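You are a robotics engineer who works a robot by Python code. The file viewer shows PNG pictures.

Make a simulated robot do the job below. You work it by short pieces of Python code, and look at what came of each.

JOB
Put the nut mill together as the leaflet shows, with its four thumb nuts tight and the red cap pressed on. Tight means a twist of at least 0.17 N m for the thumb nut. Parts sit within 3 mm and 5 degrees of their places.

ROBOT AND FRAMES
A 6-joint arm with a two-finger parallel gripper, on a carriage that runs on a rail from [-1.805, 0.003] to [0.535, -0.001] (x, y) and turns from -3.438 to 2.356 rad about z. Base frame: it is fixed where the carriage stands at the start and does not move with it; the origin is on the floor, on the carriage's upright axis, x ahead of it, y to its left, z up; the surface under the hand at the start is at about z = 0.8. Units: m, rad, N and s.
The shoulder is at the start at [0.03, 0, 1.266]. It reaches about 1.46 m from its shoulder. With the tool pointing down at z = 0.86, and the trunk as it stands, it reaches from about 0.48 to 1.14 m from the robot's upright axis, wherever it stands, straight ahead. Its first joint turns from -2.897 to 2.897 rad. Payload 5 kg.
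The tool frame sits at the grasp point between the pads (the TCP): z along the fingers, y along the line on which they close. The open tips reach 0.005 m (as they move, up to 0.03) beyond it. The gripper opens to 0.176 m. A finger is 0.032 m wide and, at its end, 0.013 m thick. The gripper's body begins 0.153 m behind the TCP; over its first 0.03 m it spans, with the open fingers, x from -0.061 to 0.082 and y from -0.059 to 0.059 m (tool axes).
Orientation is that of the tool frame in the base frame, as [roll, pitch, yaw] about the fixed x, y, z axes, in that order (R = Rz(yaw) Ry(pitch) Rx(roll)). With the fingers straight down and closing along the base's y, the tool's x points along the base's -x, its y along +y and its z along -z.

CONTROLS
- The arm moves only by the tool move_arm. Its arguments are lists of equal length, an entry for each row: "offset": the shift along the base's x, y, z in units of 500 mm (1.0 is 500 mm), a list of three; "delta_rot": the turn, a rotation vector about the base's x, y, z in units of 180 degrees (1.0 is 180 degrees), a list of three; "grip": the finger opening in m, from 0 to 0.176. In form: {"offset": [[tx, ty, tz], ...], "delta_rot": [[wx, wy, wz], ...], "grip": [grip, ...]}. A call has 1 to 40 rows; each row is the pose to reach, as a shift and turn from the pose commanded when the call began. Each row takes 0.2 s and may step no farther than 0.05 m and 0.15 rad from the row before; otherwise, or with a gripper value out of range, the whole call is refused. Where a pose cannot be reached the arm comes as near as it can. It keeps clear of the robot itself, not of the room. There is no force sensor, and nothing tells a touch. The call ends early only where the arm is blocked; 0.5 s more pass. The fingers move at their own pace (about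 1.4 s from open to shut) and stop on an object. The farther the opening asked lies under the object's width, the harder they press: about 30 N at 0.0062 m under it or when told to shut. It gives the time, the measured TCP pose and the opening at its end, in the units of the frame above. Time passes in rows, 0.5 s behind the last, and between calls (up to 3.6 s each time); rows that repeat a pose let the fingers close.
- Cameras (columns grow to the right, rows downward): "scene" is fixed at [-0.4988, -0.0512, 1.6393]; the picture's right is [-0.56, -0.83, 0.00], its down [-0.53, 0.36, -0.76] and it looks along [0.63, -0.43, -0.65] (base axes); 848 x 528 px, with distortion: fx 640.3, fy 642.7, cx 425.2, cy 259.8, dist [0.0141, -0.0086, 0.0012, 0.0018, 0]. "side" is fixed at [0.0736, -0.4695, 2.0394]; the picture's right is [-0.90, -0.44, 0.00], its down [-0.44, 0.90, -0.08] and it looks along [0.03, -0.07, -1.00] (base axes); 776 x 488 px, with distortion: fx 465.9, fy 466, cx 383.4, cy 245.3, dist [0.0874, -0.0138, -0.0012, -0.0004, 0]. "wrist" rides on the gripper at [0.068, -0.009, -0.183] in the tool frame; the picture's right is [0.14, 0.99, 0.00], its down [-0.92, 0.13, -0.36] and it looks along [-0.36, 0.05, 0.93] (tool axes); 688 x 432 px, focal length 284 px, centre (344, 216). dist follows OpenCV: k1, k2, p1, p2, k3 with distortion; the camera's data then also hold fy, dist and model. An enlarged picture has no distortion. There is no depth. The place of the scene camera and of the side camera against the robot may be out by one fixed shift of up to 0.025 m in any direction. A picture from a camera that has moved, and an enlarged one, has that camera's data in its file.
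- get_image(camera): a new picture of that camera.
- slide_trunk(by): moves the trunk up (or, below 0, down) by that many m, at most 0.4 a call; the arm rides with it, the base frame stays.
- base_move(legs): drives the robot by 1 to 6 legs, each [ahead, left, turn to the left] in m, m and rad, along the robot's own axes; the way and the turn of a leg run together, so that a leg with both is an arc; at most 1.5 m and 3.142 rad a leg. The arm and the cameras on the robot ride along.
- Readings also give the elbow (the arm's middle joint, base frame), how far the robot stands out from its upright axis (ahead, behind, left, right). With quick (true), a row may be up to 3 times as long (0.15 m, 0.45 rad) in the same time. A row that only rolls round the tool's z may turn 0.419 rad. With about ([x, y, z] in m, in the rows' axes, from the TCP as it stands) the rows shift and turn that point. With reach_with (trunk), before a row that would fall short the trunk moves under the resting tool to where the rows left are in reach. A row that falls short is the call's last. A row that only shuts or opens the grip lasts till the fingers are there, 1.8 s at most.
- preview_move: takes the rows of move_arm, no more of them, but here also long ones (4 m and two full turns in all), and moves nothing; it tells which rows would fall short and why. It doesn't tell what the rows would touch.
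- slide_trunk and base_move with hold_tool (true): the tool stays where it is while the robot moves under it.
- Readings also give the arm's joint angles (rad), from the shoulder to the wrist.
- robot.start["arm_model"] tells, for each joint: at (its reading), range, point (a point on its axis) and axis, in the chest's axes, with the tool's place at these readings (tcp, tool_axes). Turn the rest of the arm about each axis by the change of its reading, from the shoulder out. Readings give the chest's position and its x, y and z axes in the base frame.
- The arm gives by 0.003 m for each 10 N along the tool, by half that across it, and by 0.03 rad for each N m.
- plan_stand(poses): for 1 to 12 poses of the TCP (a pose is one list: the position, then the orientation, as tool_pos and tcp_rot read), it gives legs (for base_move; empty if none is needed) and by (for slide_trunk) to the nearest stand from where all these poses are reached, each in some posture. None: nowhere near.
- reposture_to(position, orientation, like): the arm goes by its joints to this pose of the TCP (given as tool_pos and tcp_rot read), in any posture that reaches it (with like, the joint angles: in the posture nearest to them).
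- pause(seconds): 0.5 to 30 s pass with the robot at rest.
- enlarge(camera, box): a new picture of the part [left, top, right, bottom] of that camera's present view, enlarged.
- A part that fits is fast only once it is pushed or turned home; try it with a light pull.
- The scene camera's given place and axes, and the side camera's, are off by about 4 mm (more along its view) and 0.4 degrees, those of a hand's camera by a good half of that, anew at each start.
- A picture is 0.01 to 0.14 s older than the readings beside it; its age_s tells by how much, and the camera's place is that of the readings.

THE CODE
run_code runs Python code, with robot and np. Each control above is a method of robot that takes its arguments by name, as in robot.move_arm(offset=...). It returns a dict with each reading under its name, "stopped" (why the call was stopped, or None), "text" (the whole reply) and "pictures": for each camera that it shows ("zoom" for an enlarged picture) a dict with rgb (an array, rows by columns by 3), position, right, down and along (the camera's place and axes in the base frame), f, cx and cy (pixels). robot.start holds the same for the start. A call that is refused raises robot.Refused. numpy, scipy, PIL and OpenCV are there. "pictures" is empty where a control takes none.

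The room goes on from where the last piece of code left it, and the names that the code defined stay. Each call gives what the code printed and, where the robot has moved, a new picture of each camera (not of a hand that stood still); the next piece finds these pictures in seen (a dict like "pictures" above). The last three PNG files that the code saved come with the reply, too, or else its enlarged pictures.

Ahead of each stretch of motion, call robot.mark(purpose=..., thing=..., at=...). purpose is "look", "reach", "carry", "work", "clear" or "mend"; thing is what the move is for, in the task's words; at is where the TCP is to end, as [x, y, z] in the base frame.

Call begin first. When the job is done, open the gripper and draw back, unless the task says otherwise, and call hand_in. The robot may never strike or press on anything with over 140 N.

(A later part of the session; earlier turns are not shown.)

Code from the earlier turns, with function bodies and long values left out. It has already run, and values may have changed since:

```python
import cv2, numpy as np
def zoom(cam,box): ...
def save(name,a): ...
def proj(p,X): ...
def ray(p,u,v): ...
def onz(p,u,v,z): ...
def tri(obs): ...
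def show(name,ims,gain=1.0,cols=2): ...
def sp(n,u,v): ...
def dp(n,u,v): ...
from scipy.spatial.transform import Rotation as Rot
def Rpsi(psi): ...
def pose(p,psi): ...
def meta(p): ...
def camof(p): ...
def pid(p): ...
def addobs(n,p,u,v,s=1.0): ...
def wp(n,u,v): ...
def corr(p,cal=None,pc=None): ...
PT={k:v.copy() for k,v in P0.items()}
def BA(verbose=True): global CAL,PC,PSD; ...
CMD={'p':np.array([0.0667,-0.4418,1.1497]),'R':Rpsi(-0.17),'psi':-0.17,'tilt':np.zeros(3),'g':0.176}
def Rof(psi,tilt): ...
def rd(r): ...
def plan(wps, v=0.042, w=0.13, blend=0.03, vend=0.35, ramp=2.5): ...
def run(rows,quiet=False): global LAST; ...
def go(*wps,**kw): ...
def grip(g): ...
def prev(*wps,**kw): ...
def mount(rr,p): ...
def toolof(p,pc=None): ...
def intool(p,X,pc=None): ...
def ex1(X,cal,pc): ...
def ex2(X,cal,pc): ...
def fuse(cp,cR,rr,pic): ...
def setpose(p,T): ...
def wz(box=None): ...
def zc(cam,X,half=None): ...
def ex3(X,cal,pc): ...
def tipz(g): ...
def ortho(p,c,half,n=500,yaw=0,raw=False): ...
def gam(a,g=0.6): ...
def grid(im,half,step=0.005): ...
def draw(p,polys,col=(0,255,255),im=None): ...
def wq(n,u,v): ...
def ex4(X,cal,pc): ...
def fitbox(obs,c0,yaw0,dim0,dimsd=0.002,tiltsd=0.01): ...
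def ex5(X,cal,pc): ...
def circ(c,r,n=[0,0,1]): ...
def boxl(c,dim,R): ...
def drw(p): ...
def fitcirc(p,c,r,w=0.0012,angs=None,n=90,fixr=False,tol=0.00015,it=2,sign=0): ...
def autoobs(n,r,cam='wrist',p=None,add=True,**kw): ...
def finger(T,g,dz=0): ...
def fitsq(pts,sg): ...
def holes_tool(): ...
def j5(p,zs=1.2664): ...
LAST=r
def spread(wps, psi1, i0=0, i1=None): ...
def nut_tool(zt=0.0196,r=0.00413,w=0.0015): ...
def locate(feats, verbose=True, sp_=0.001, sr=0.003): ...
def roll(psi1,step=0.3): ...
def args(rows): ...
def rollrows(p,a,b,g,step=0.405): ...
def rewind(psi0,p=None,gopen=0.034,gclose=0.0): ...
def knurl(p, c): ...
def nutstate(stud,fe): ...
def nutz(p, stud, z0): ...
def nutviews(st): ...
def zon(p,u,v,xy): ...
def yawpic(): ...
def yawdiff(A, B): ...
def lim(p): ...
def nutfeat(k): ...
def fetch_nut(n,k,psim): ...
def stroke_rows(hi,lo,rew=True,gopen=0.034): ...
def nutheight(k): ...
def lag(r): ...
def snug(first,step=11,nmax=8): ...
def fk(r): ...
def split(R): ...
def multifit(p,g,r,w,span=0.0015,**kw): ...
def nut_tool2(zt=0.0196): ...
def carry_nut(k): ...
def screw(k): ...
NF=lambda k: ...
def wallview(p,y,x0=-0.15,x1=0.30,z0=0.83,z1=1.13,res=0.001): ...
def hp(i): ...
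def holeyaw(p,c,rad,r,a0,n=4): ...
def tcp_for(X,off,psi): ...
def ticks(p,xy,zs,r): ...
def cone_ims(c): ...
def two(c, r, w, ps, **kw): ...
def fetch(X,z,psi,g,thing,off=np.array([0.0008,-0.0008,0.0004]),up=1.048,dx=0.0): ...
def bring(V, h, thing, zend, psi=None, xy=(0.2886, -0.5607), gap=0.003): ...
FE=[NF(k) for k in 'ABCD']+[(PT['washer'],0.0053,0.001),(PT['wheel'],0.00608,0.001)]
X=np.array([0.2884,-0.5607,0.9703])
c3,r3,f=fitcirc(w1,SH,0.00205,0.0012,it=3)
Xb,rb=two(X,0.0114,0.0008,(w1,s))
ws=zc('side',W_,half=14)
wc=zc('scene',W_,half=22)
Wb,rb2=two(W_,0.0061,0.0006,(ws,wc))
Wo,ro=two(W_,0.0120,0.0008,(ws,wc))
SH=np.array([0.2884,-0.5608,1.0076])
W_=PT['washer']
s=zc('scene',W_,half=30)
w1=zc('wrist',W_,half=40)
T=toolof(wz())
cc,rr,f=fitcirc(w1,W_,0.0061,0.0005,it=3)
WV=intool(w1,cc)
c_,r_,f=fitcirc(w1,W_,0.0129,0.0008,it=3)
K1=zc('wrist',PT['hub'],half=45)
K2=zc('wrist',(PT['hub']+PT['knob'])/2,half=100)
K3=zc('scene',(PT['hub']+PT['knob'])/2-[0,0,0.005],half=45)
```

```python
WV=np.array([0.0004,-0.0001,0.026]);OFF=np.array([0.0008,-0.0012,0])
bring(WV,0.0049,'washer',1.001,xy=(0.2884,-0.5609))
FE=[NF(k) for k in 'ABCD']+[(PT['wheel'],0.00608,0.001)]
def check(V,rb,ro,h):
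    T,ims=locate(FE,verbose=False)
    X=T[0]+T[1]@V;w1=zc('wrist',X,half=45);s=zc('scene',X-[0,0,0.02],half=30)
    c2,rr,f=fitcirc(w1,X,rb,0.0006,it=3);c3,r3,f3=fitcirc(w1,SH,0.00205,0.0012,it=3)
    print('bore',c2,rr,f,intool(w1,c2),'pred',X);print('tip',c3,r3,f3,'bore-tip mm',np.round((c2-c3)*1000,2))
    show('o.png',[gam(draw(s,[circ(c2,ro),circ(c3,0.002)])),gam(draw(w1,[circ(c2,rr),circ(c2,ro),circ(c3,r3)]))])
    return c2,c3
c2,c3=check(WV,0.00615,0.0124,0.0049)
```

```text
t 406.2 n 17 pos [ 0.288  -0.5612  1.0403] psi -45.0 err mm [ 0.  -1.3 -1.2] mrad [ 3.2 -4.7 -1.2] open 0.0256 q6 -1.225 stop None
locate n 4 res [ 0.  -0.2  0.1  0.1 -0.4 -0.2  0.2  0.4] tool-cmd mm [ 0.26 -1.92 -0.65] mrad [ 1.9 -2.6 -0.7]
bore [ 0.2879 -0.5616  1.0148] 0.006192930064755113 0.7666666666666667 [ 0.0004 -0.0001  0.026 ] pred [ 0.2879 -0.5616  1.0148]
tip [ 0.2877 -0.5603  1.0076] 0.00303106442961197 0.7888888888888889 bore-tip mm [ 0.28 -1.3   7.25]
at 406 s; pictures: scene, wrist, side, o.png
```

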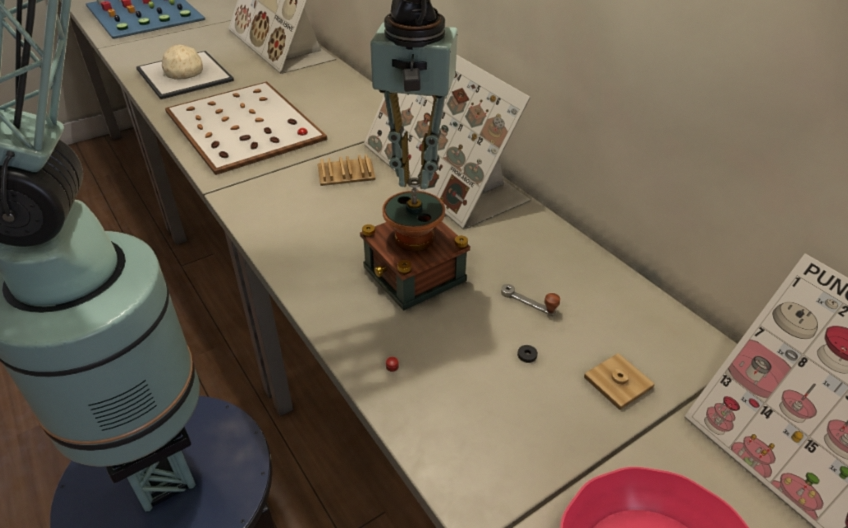

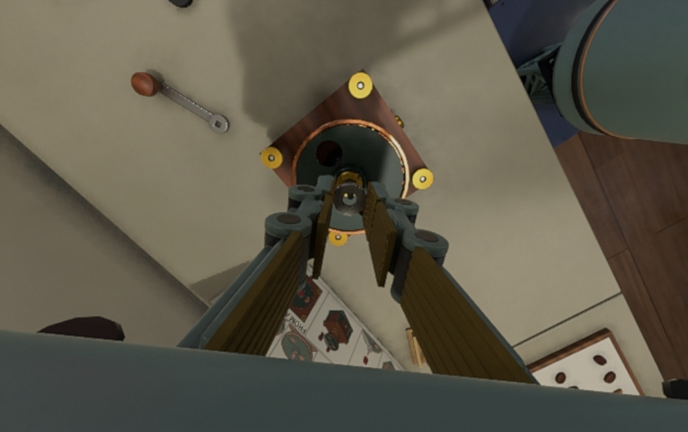

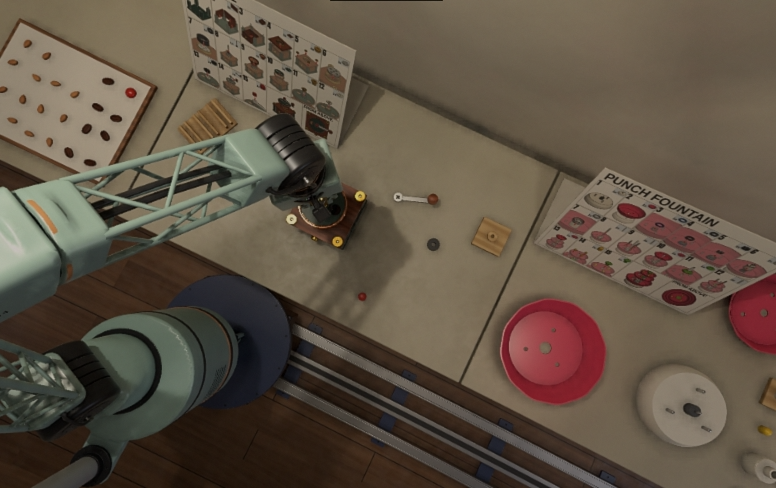

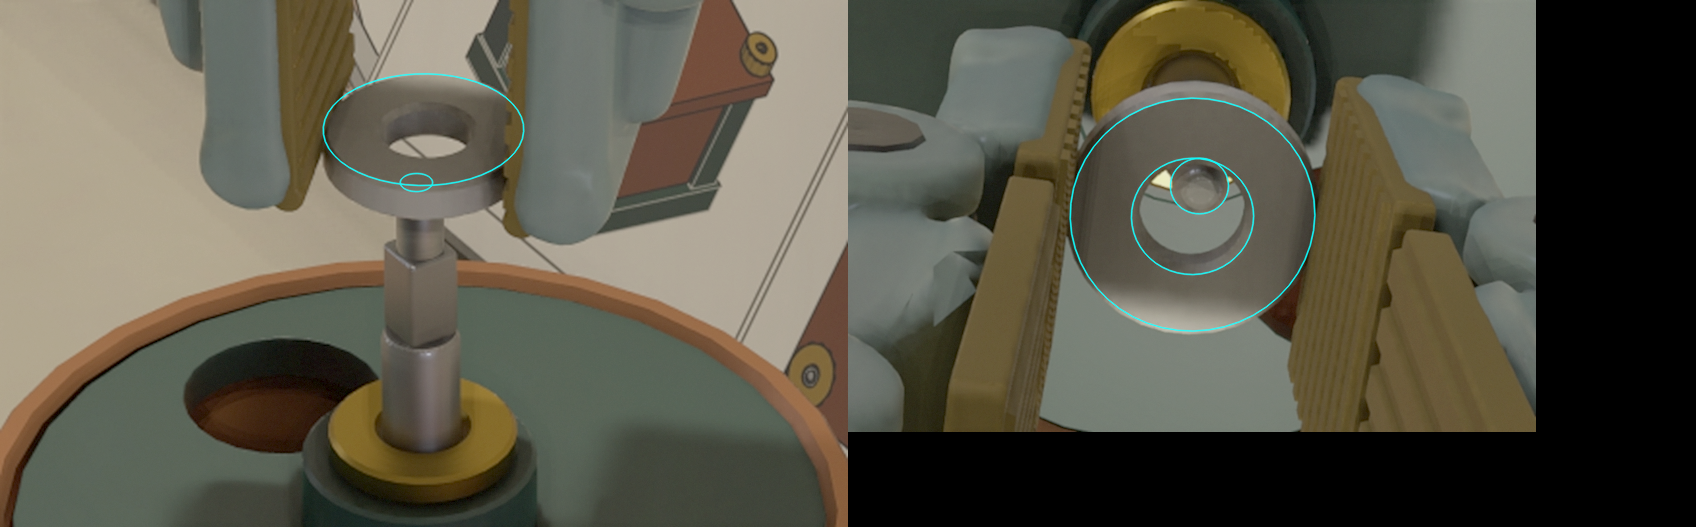

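```python
p=CMD['p']+[0.0002,0.0006,0];p[2]=1.0012
p1=p.copy();p1[2]=1.032
go(dict(p=p1,v=0.006),dict(p=p,v=0.005))
T,ims=locate(FE,verbose=False)
X=T[0]+T[1]@WV;w1=zc('wrist',X+[0,0,0.012],half=45);s=zc('scene',X+[0,0,0.008],half=30)
print('pred',X,'outer',fitcirc(w1,X,0.0129,0.0008,it=3),'tip',fitcirc(w1,SH,0.00205,0.0007,it=3))
show('o.png',[gam(draw(s,[circ(X,0.0124),circ(SH,0.002)])),gam(draw(w1,[circ(X,0.0124),circ(SH,0.002)]))])
```

```text
t 408.4 n 10 pos [ 0.2901 -0.5594  1.0009] psi -45.0 err mm [ 1.9 -0.1 -0.3] mrad [ 4.7 -3.3 -1.2] open 0.0256 q6 -1.225 stop None
locate n 3 res [ 0.3 -0.1 -0.4 -0.2  0.2  0.3] tool-cmd mm [ 1.17 -0.68  0.33] mrad [ 3.3 -2.7 -0.4]
pred [ 0.289  -0.5597  0.9755] outer (array([ 0.2893, -0.5599,  0.9755]), np.float64(0.012590733050738726), np.float64(0.7111111111111111)) tip (array([ 0.2891, -0.5603,  1.0076]), np.float64(0.0023342353213251367), np.float64(0.7111111111111111))
at 408 s; pictures: scene, wrist, side, o.png
```

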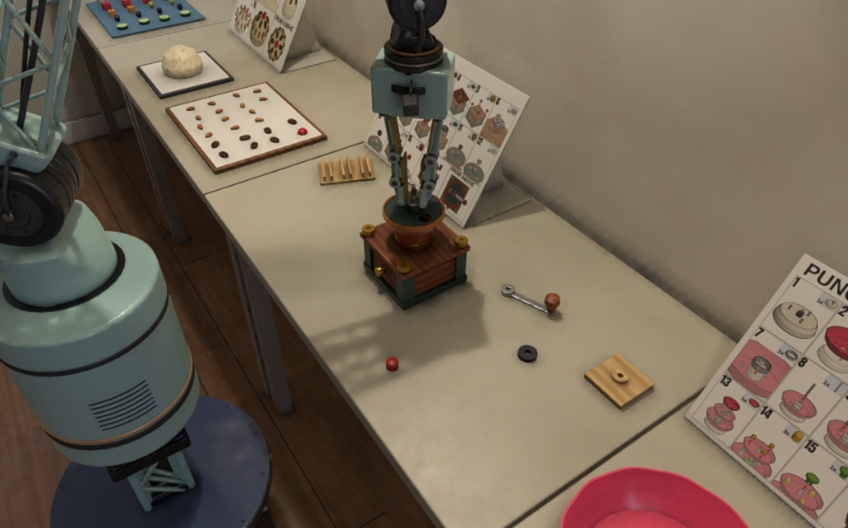

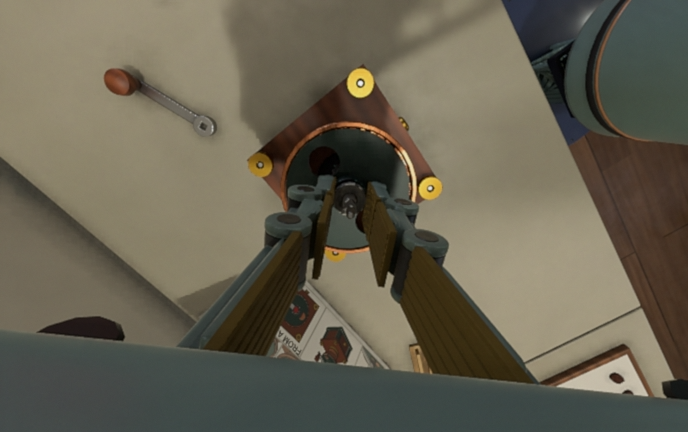

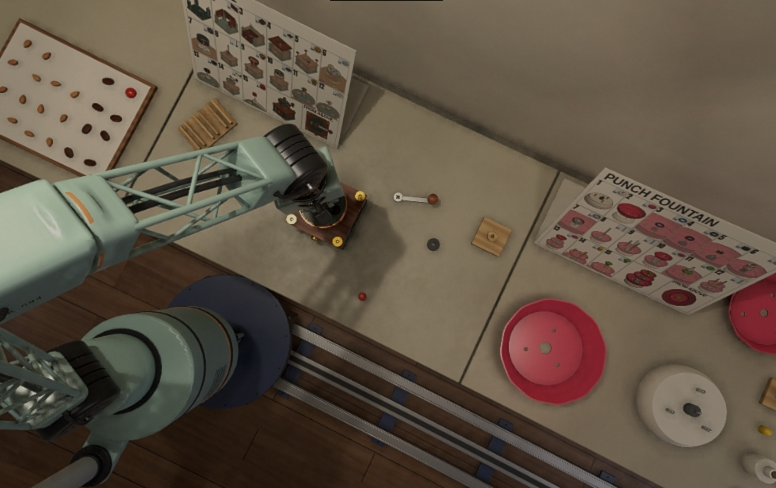

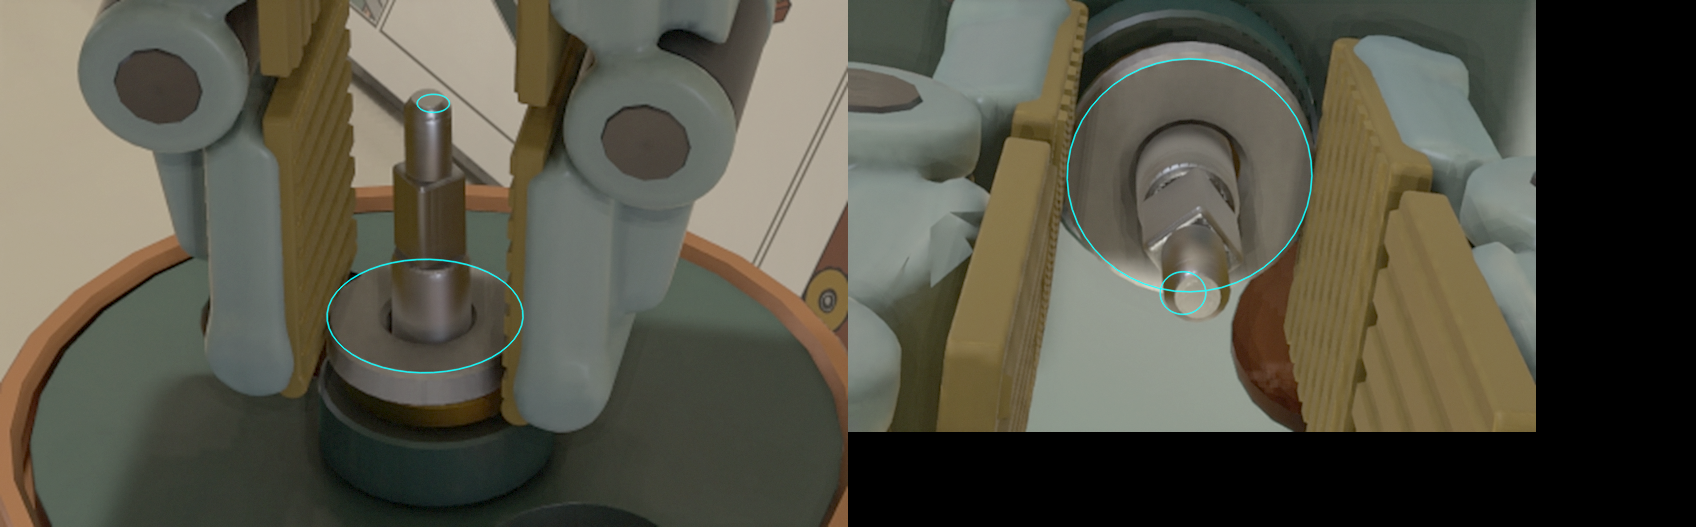

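```python
robot.mark(purpose='clear',thing='washer',at=[float(v) for v in CMD['p']])
grip(0.040)
T,ims=locate(FE,verbose=False)
X=np.array([0.2888,-0.5602,0.975]);w1=zc('wrist',X+[0,0,0.012],half=45);s=zc('scene',X+[0,0,0.008],half=30)
c3,r3,f=fitcirc(w1,SH+[0.0004,0.0003,0],0.00205,0.0007,it=3);print('tip',c3,r3,f)
Xb,rb=two(X,0.0125,0.0008,(w1,s))
o1=[gam(draw(s,[circ(Xb,rb),circ(c3,0.002)])),gam(draw(w1,[circ(Xb,rb),circ(c3,0.002)]))]
assert abs(Xb[2]-0.975)<0.0015
W_=PT['wheel']
fetch(W_,0.8302,-45,0.048,'knurled wheel',off=np.array([0.0008,-0.0011,0]))
w1=zc('wrist',W_,half=45);s=zc('scene',W_,half=30);T=toolof(wz())
cc,rr,f=fitcirc(w1,W_,0.00608,0.0015,it=3);print(cc,rr,f,intool(w1,cc))
show('o.png',o1+[gam(draw(s,finger(T,0.048))),gam(draw(w1,[circ(cc,rr)]))])
```

```text
t 408.9 n 1 pos [ 0.2901 -0.5593  1.0009] psi -45.0 err mm [ 1.9  0.  -0.3] mrad [ 3.2 -1.8 -1.2] open 0.0397 q6 -1.225 stop None
locate n 3 res [ 0.3  0.  -0.4 -0.3  0.1  0.3] tool-cmd mm [ 1.18 -0.63  0.37] mrad [ 2.6 -2.  -0.4]
tip [ 0.2883 -0.5606  1.0076] 0.002022910227077475 0.9555555555555556
[ 0.2883 -0.5606  0.9749] [0.17 0.17] [(np.float64(12.59), np.float64(0.6)), (np.float64(12.36), np.float64(0.79))]
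t 412.4 n 16 pos [ 0.0061 -0.605   0.831 ] psi -45.0 err mm [ 0.8 -1.5  0.8] mrad [-2.4 -3.2 -1.2] open 0.0472 q6 -1.524 stop None
[ 0.0068 -0.6049  0.8077] 0.0059416785231503995 0.8 [-0.0008  0.0006  0.0231]
at 412 s; pictures: scene, wrist, side, o.png
```

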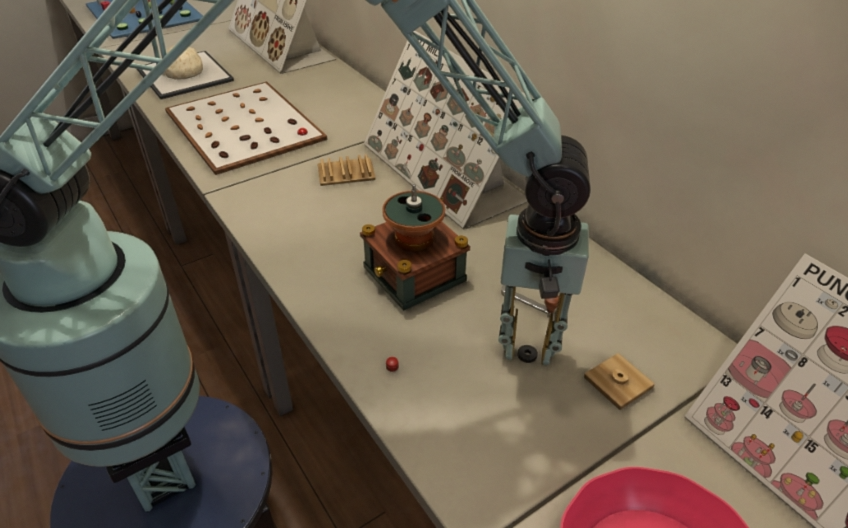

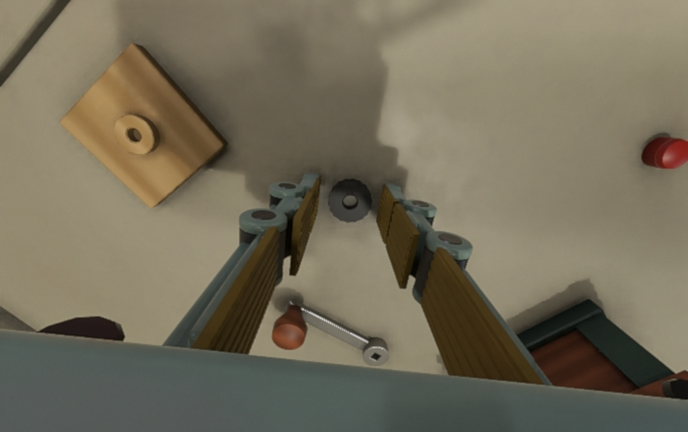

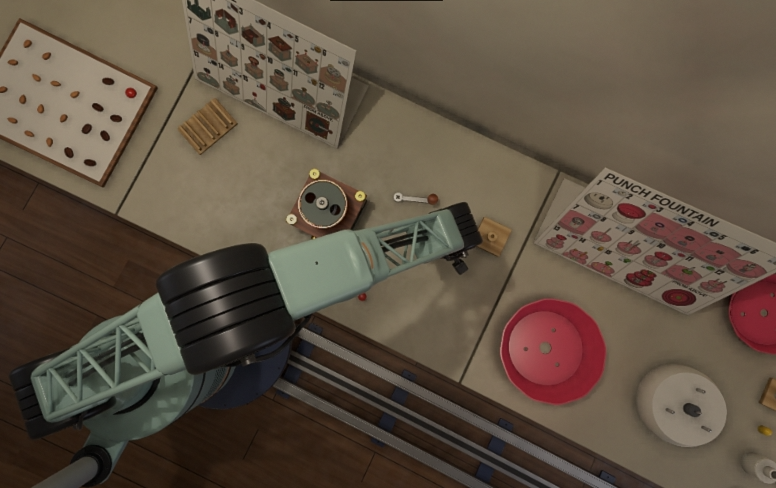

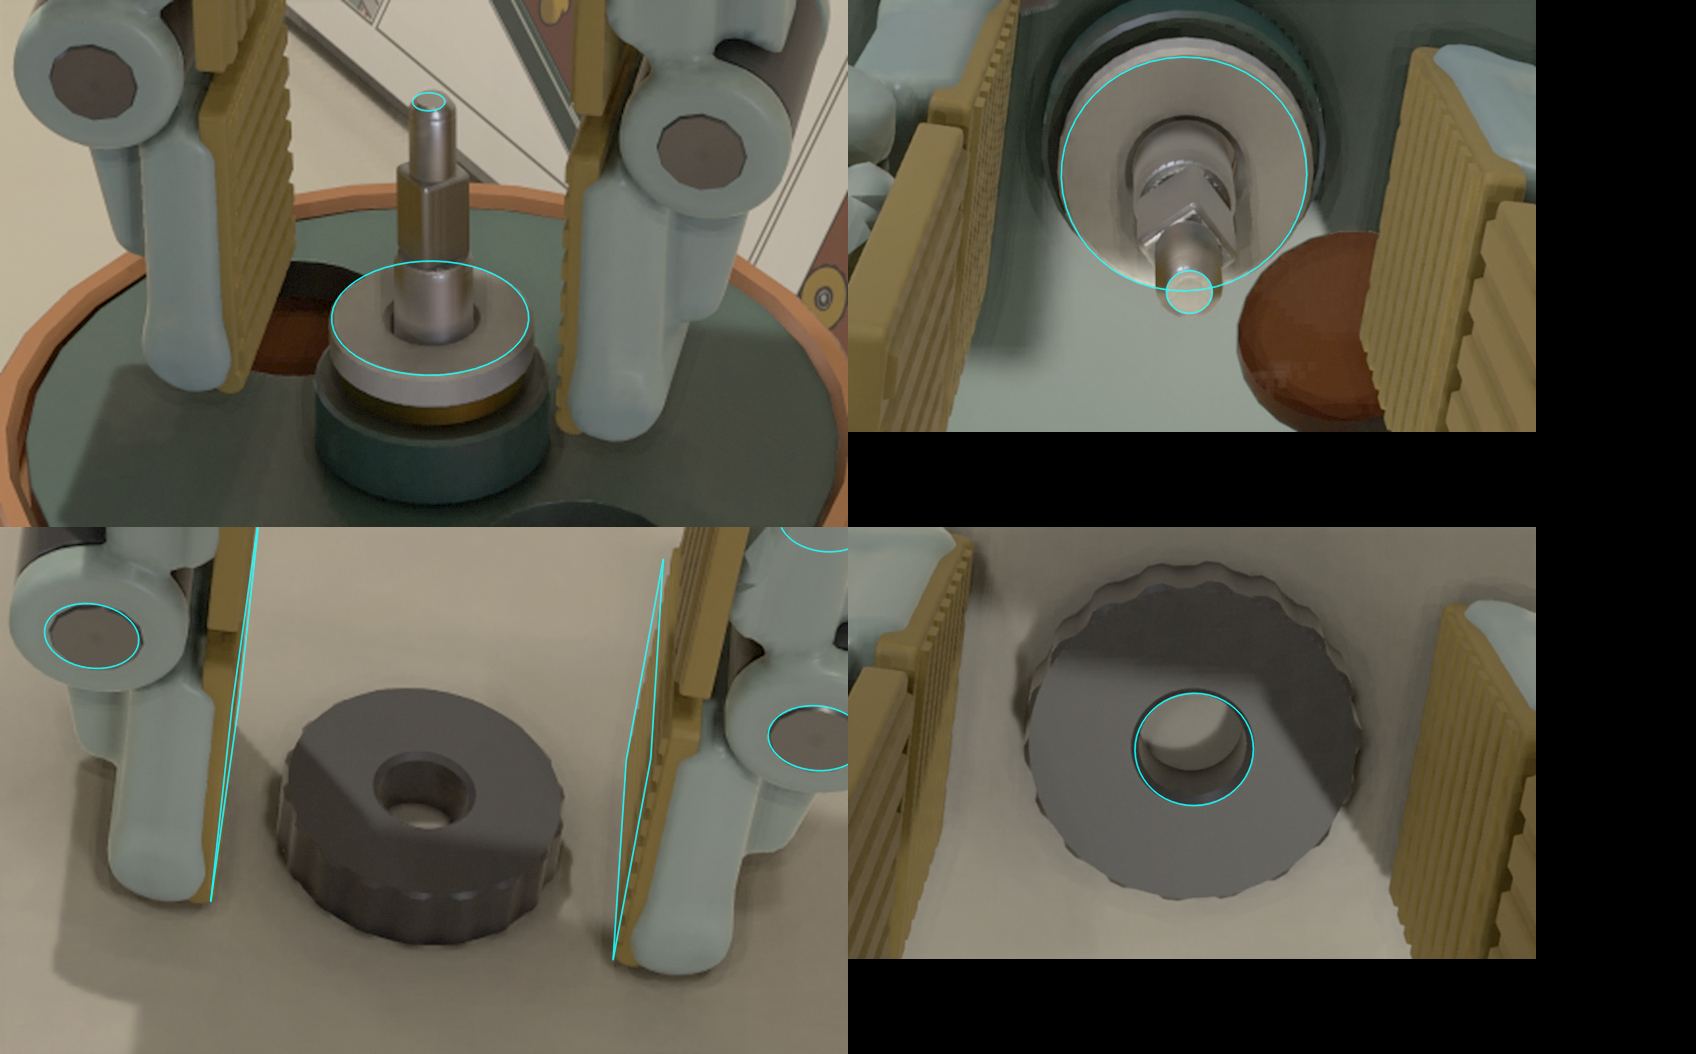

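```python
grip(0.0)
w1=zc('wrist',W_,half=40);T=toolof(wz())
cc,rr,f=fitcirc(w1,W_+[0.0003,-0.0005,0],0.00612,0.0008,it=3,sign=1);KV=intool(w1,cc);print(cc,rr,f,KV)
save('g.png',gam(draw(w1,[circ(cc,rr)])))
assert 0.028<LAST['opening']<0.036 and abs(KV[1])<0.0008 and abs(KV[0])<0.002
SH=np.array([0.2883,-0.5607,1.0076])
bring(KV,0.0092,'knurled wheel',1.0073,xy=(0.2883,-0.5607))
FE=[NF(k) for k in 'ABCD']
c2,c3=check(KV,0.00612,0.0163,0.0092)
```

```text
t 413.2 n 1 pos [ 0.0062 -0.605   0.8307] psi -45.0 err mm [ 0.9 -1.5  0.5] mrad [-2.4 -3.2 -1.2] open 0.0339 q6 -1.524 stop None
[ 0.0062 -0.6052  0.8077] 0.006190189712997975 0.9555555555555556 [-0.0006 -0.0001  0.0229]
t 416.8 n 16 pos [ 0.2882 -0.5602  1.0433] psi -45.0 err mm [ 1.1 -1.2  0.6] mrad [-2.4 -3.2 -1.2] open 0.0339 q6 -1.23 stop None
locate n 3 res [ 0.3  0.  -0.3 -0.1 -0.   0.1] tool-cmd mm [ 0.65 -1.15 -0.08] mrad [-0.7 -1.9  0.2]
bore [ 0.2884 -0.5609  1.0197] 0.005924325432370549 0.7222222222222222 [-0.0009 -0.0001  0.0229] pred [ 0.2882 -0.5607  1.0197]
tip [ 0.2879 -0.5607  1.0076] 0.002865065320893948 0.6888888888888889 bore-tip mm [ 0.5  -0.23 12.12]
at 417 s; pictures: scene, wrist, side, g.png, o.png
```

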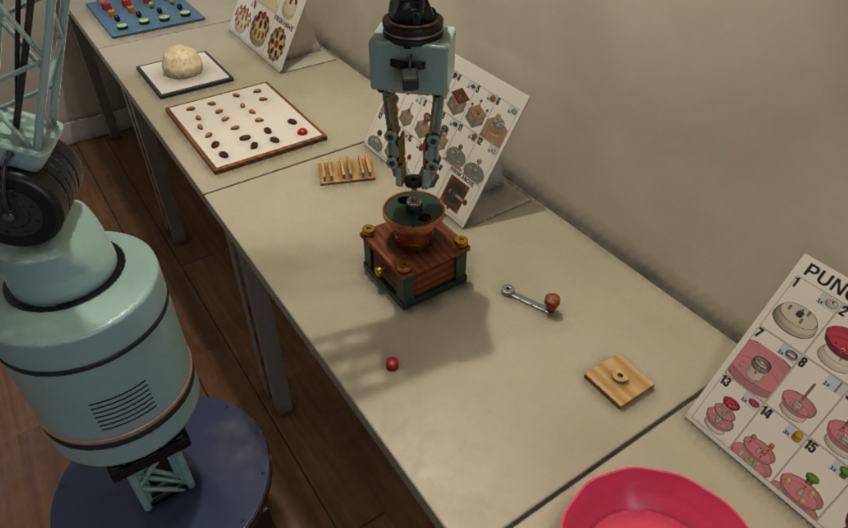

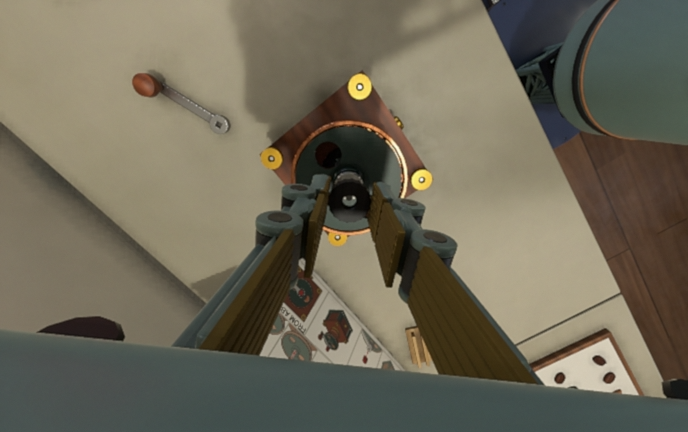

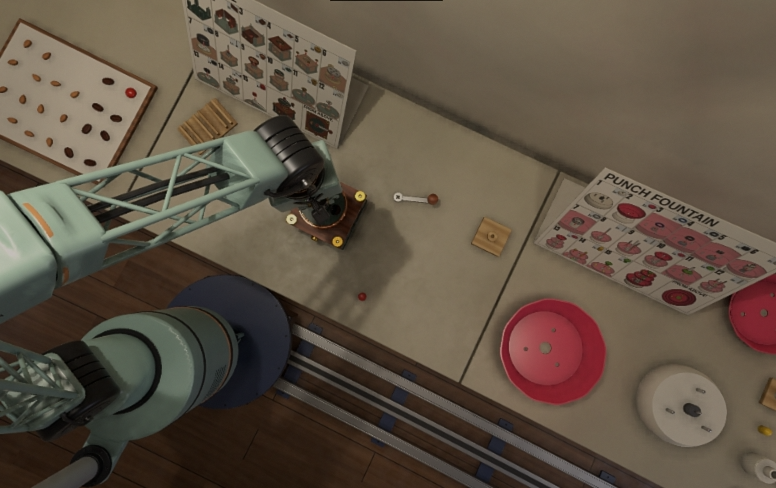

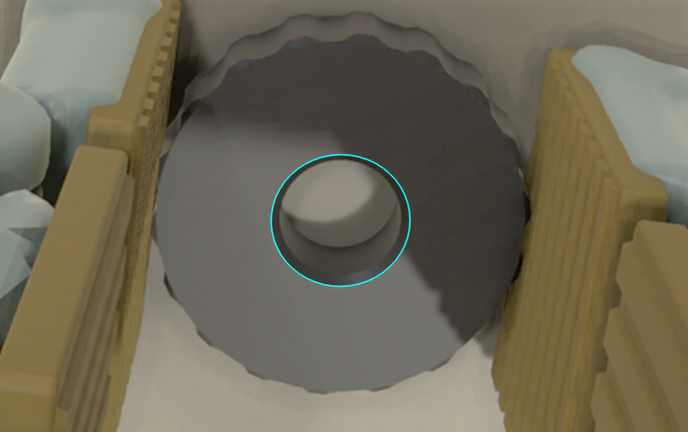

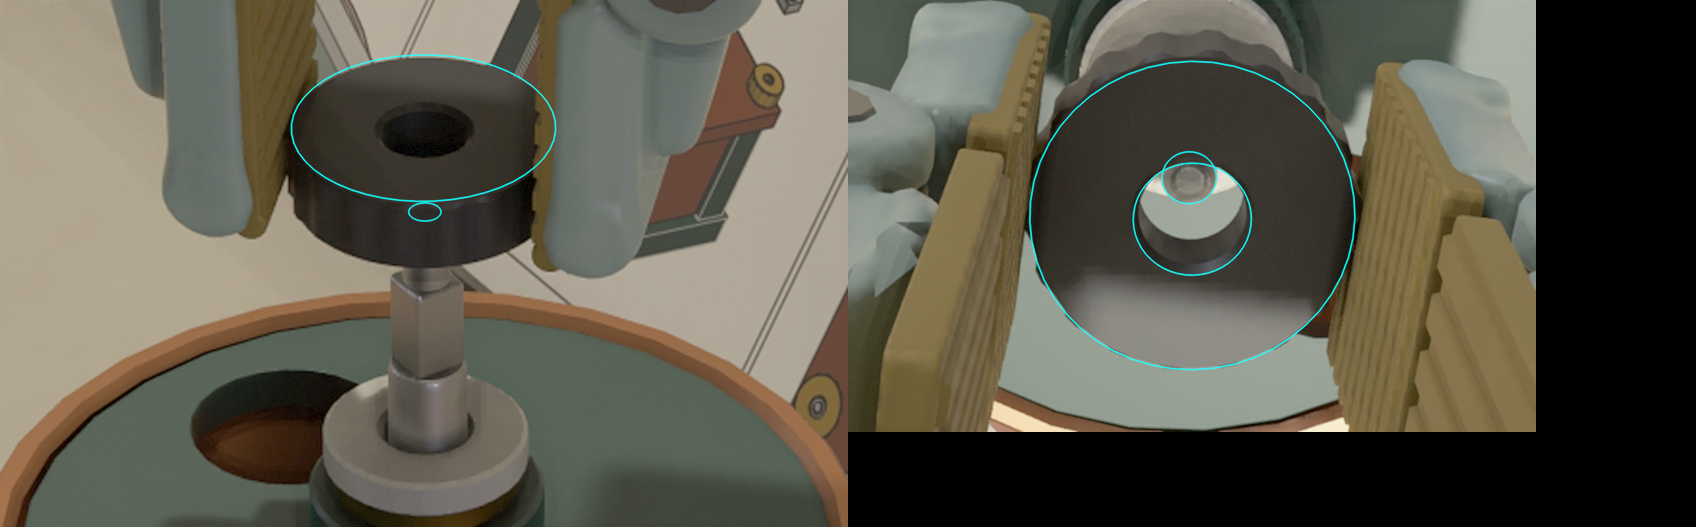

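```python
p=CMD['p']+[-0.0001,0,0];p[2]=1.0072
p1=p.copy();p1[2]=1.034
go(dict(p=p1,v=0.006),dict(p=p,v=0.005))
T,ims=locate(FE,verbose=False)
X=T[0]+T[1]@KV;w1=zc('wrist',X+[0,0,0.008],half=45);s=zc('scene',X+[0,0,0.004],half=30)
print('pred',X,'tip',fitcirc(w1,SH,0.00205,0.0007,it=3))
show('o.png',[gam(draw(s,[circ(X,0.0163),circ(SH,0.002)])),gam(draw(w1,[circ(X,0.0163),circ(SH,0.002)]))])
```

```text
t 418.9 n 9 pos [ 0.2873 -0.5603  1.0078] psi -45.0 err mm [ 0.3 -1.3  0.6] mrad [-2.4 -3.2 -1.2] open 0.0339 q6 -1.229 stop None
locate n 3 res [ 0.2  0.  -0.3 -0.1  0.1  0.2] tool-cmd mm [ 0.95 -1.41  0.25] mrad [-1.2 -2.3  0. ]
pred [ 0.2884 -0.5609  0.9845] tip (array([ 0.2881, -0.5607,  1.0076]), np.float64(0.002026114334855171), np.float64(0.9444444444444444))
at 419 s; pictures: scene, wrist, side, o.png
```

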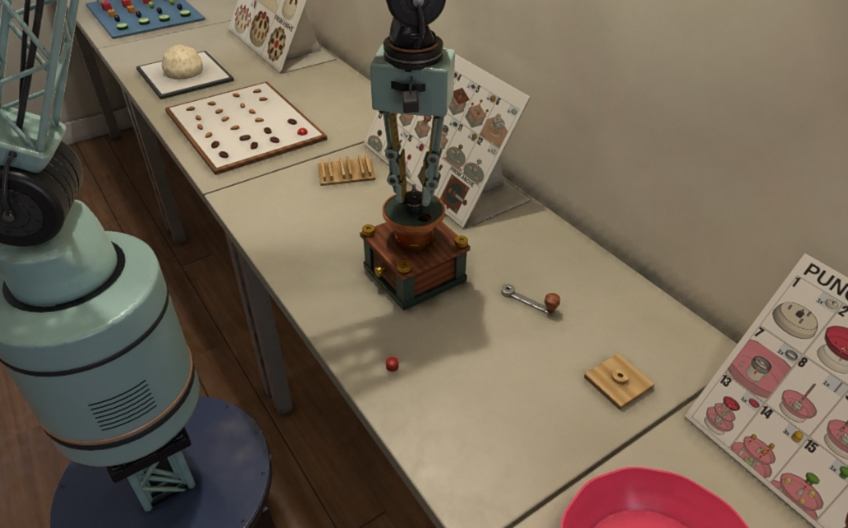

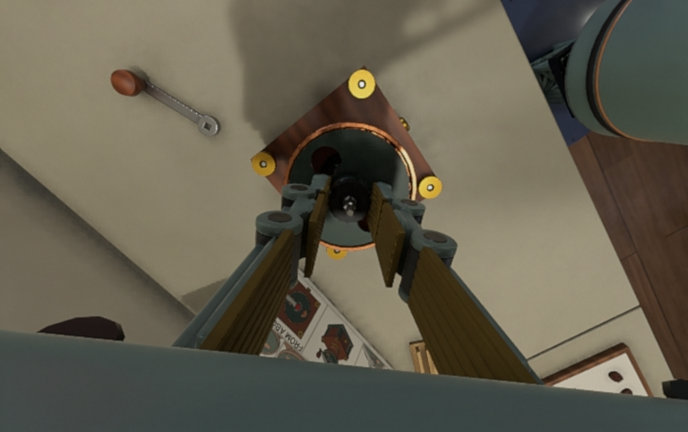

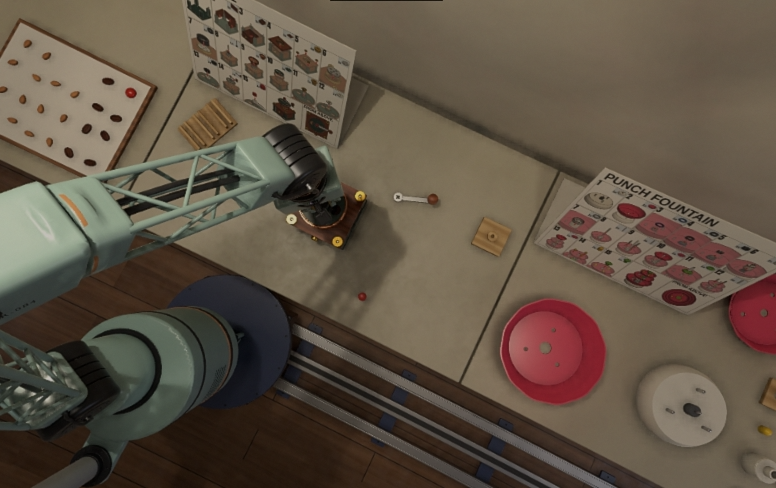

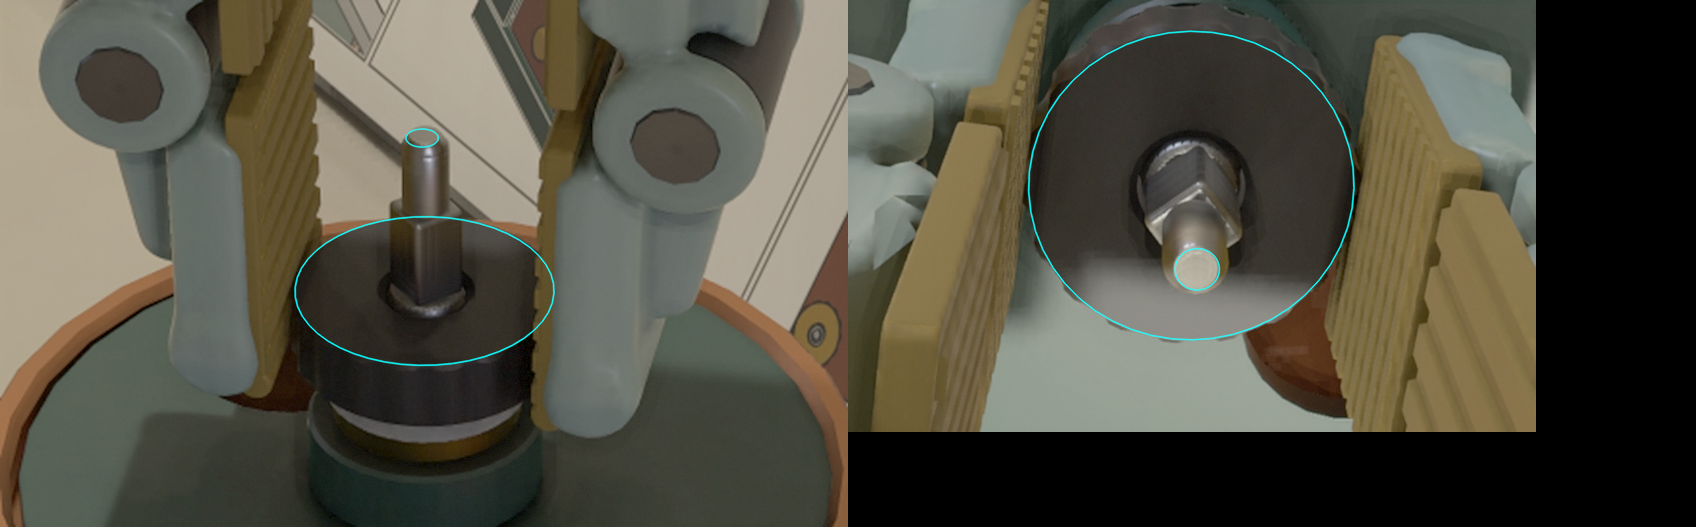

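```python
robot.mark(purpose='clear',thing='knurled wheel',at=[float(v) for v in CMD['p']])
grip(0.046)
T,ims=locate(FE,verbose=False)
X=np.array([0.2883,-0.5607,0.9843]);w1=zc('wrist',X+[0,0,0.012],half=28);s=zc('scene',X+[0,0,0.004],half=26)
c3,r3,f=fitcirc(w1,SH,0.00205,0.0007,it=3);print('tip',c3,r3,f)
def sq(c,a,yaw=0):
    R=Rot.from_euler('z',yaw,degrees=True);return np.array(c)+R.apply(np.array([[1,1,0],[-1,1,0],[-1,-1,0],[1,-1,0],[1,1,0]])*a/2)
Hb=PT['hub'];ks=zc('side',(Hb+PT['knob'])/2,half=32);kc=zc('scene',(Hb+PT['knob'])/2-[0,0,0.005],half=42)
Hb2,rh=two(Hb,0.0119,0.0006,(ks,kc))
mid=np.array([Hb[0]-0.04*np.cos(np.radians(19.3)),Hb[1]-0.04*np.sin(np.radians(19.3)),0.8045])
ims=[grid(gam(ortho(p_,mid,0.06,600,yaw=19.3))[200:400],0.06,1) for p_ in(ks,kc,K2)]
for im in ims:
    for dy in(-0.006,0,0.006): cv2.line(im,(0,int(100+dy*5000)),(600,int(100+dy*5000)),(0,255,255),1)
show('o.png',[gam(draw(s,[circ(X,0.0163),circ(c3,0.002),sq(c3-[0,0,0.0105],0.0066)])),gam(grid(ortho(w1,c3-[0,0,0.0105],0.008,527),0.008,0.002)),np.vstack(ims)[:,:],gam(kc['rgb'])])
```

```text
t 419.7 n 1 pos [ 0.289  -0.5592  1.0068] psi -45.0 err mm [ 2.  -0.2 -0.4] mrad [-4.  -1.7 -1.2] open 0.0459 q6 -1.229 stop None
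locate n 3 res [ 0.3 -0.  -0.4 -0.1  0.   0.1] tool-cmd mm [ 1.19 -1.22 -0.81] mrad [-2.7 -0.7  0.2]
tip [ 0.2883 -0.5608  1.0076] 0.0020082070361940323 0.9333333333333333
[ 0.1446 -0.6773  0.8107] [0.2 0.2] [(np.float64(11.85), np.float64(1.0)), (np.float64(12.06), np.float64(0.78))]
at 420 s; pictures: scene, wrist, side, o.png
```

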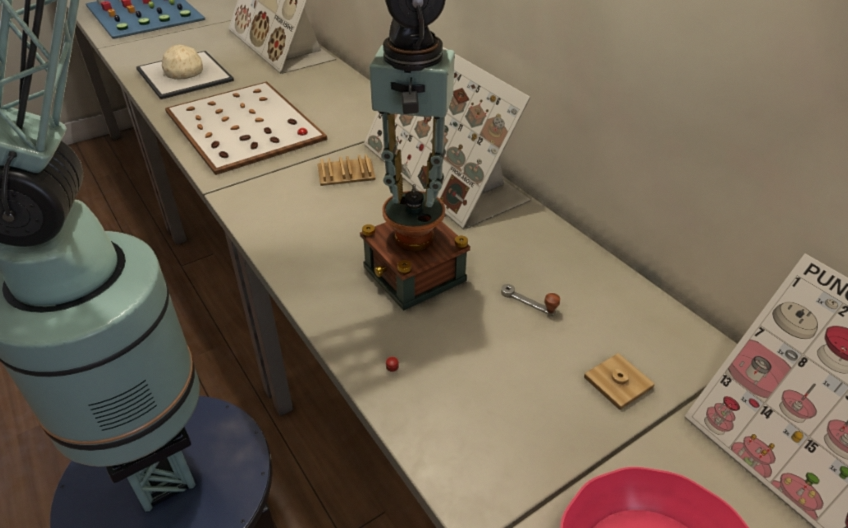

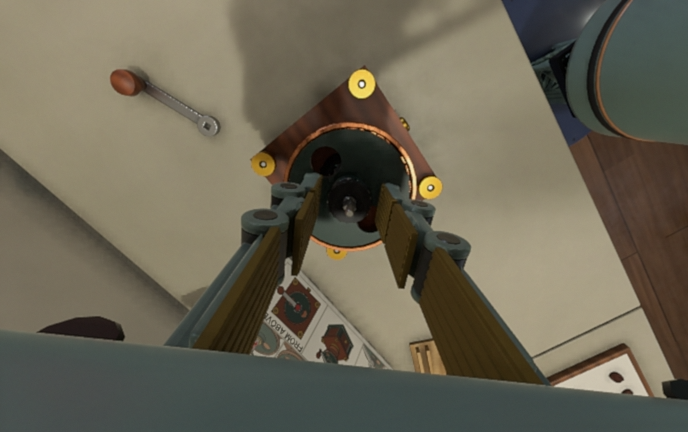

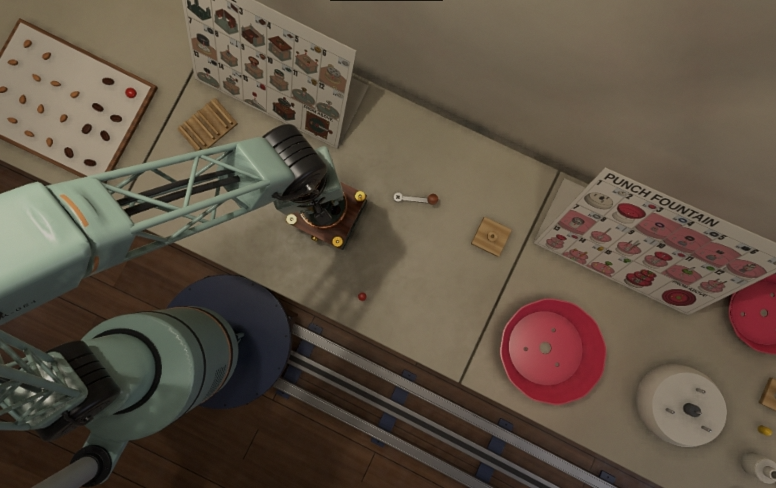

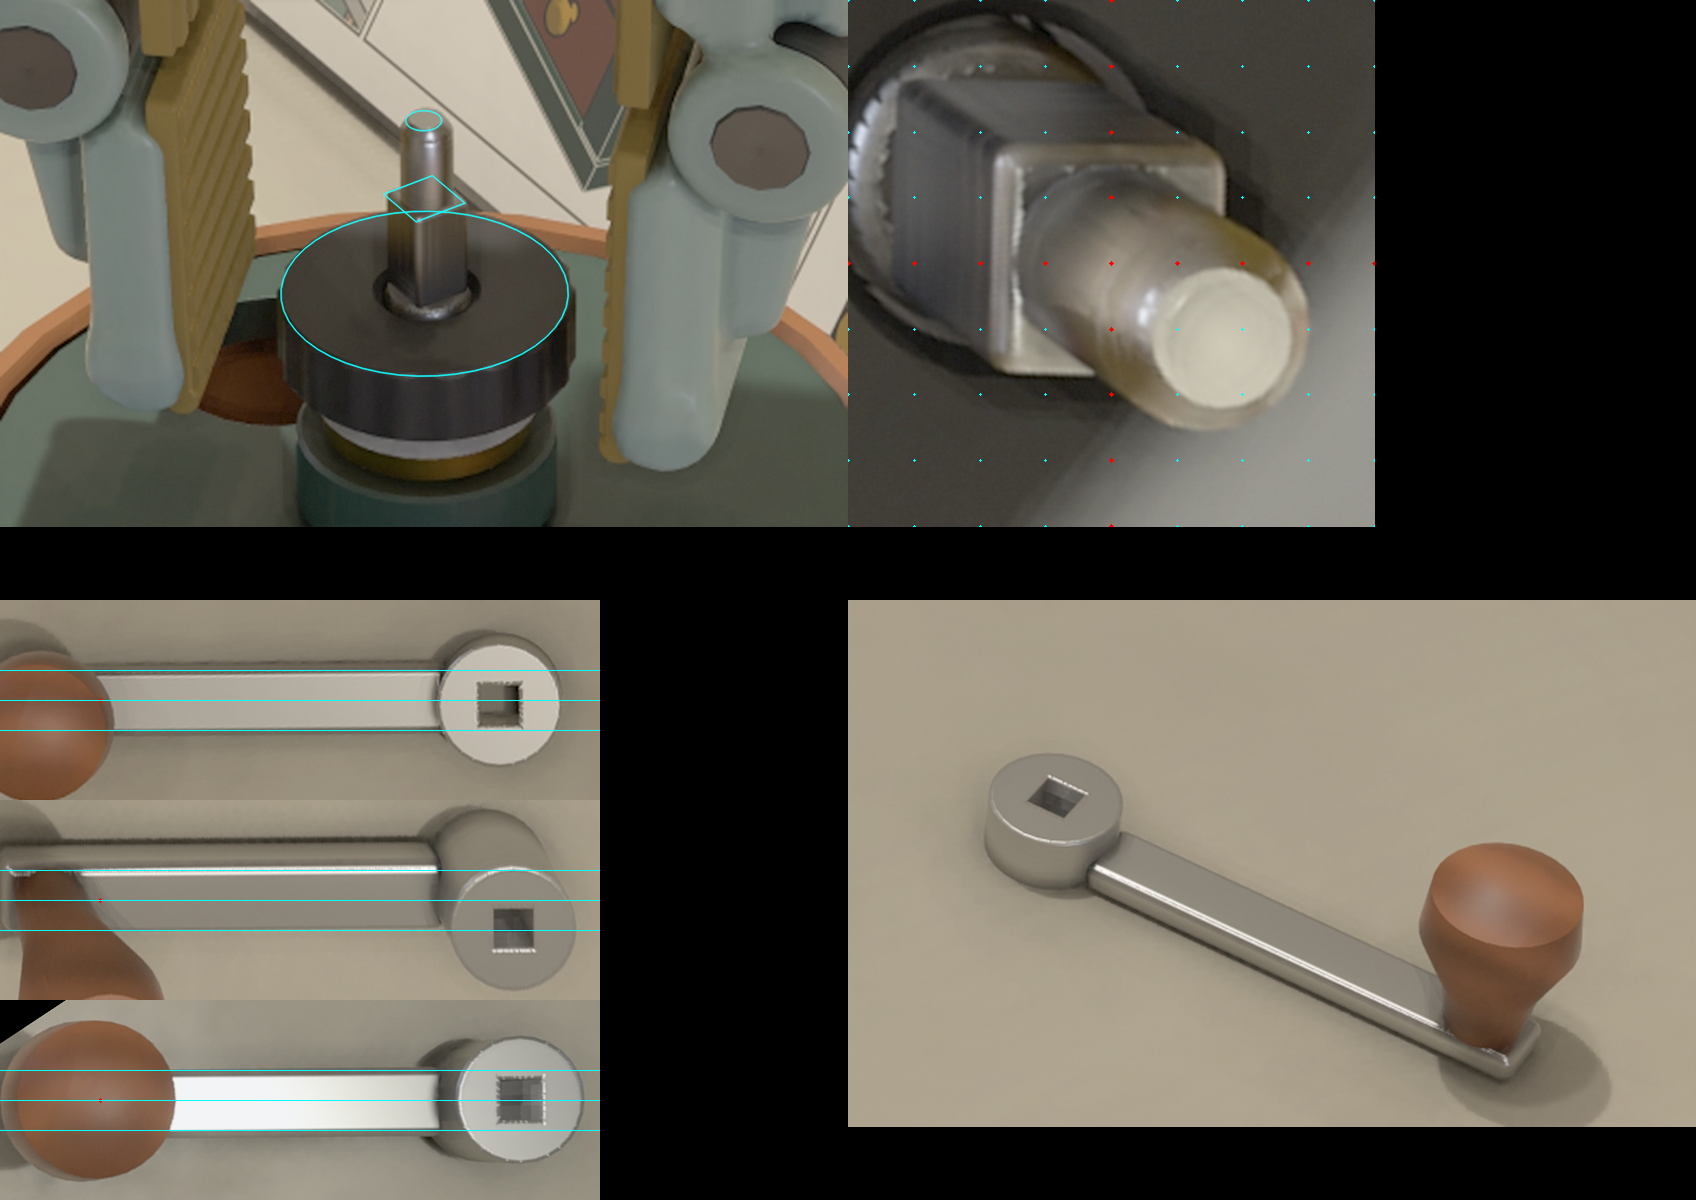

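```python
SH=np.array([0.2883,-0.5608,1.0076]);PT['hub']=np.array([0.1446,-0.6773,0.8107]);Hb=PT['hub']
psi=19.65-180
print(Rpsi(psi).apply([0.032,0,0]),lim(Hb),lim(SH),tipz(0.0135),tipz(0.025))
fetch(Hb,0.8282,psi,0.025,'crank',off=np.array([0.0008,-0.0010,0]),dx=0.032)
w1=zc('wrist',Hb+Rpsi(psi).apply([-0.015,0,0]),half=65);s=zc('scene',Hb+Rpsi(psi).apply([-0.025,0,0]),half=35);T=toolof(wz())
cc,rr,f=fitcirc(w1,Hb,0.0119,0.0012,it=3);print(cc,rr,f,intool(w1,cc))
show('o.png',[gam(draw(s,finger(T,0.025))),gam(draw(w1,[circ(cc,rr)]))])
```

```text
[0.0301 0.0108 0.    ] (np.float64(48.36535965102101), np.float64(-290.2526972712955)) (np.float64(54.191102118833406), np.float64(-284.4269548034831)) 0.02850366605281415 0.02939389047520743
t 424.9 n 24 pos [ 0.1144 -0.6879  0.8289] psi -160.4 err mm [ 0.7 -0.8  0.7] mrad [ 0.6  0.2 -1. ] open 0.0259 q6 0.66 stop None
[ 0.1449 -0.677   0.8107] 0.011811023173277821 1.0 [ 0.0328 -0.0004  0.0177]
at 425 s; pictures: scene, wrist, side, o.png
```

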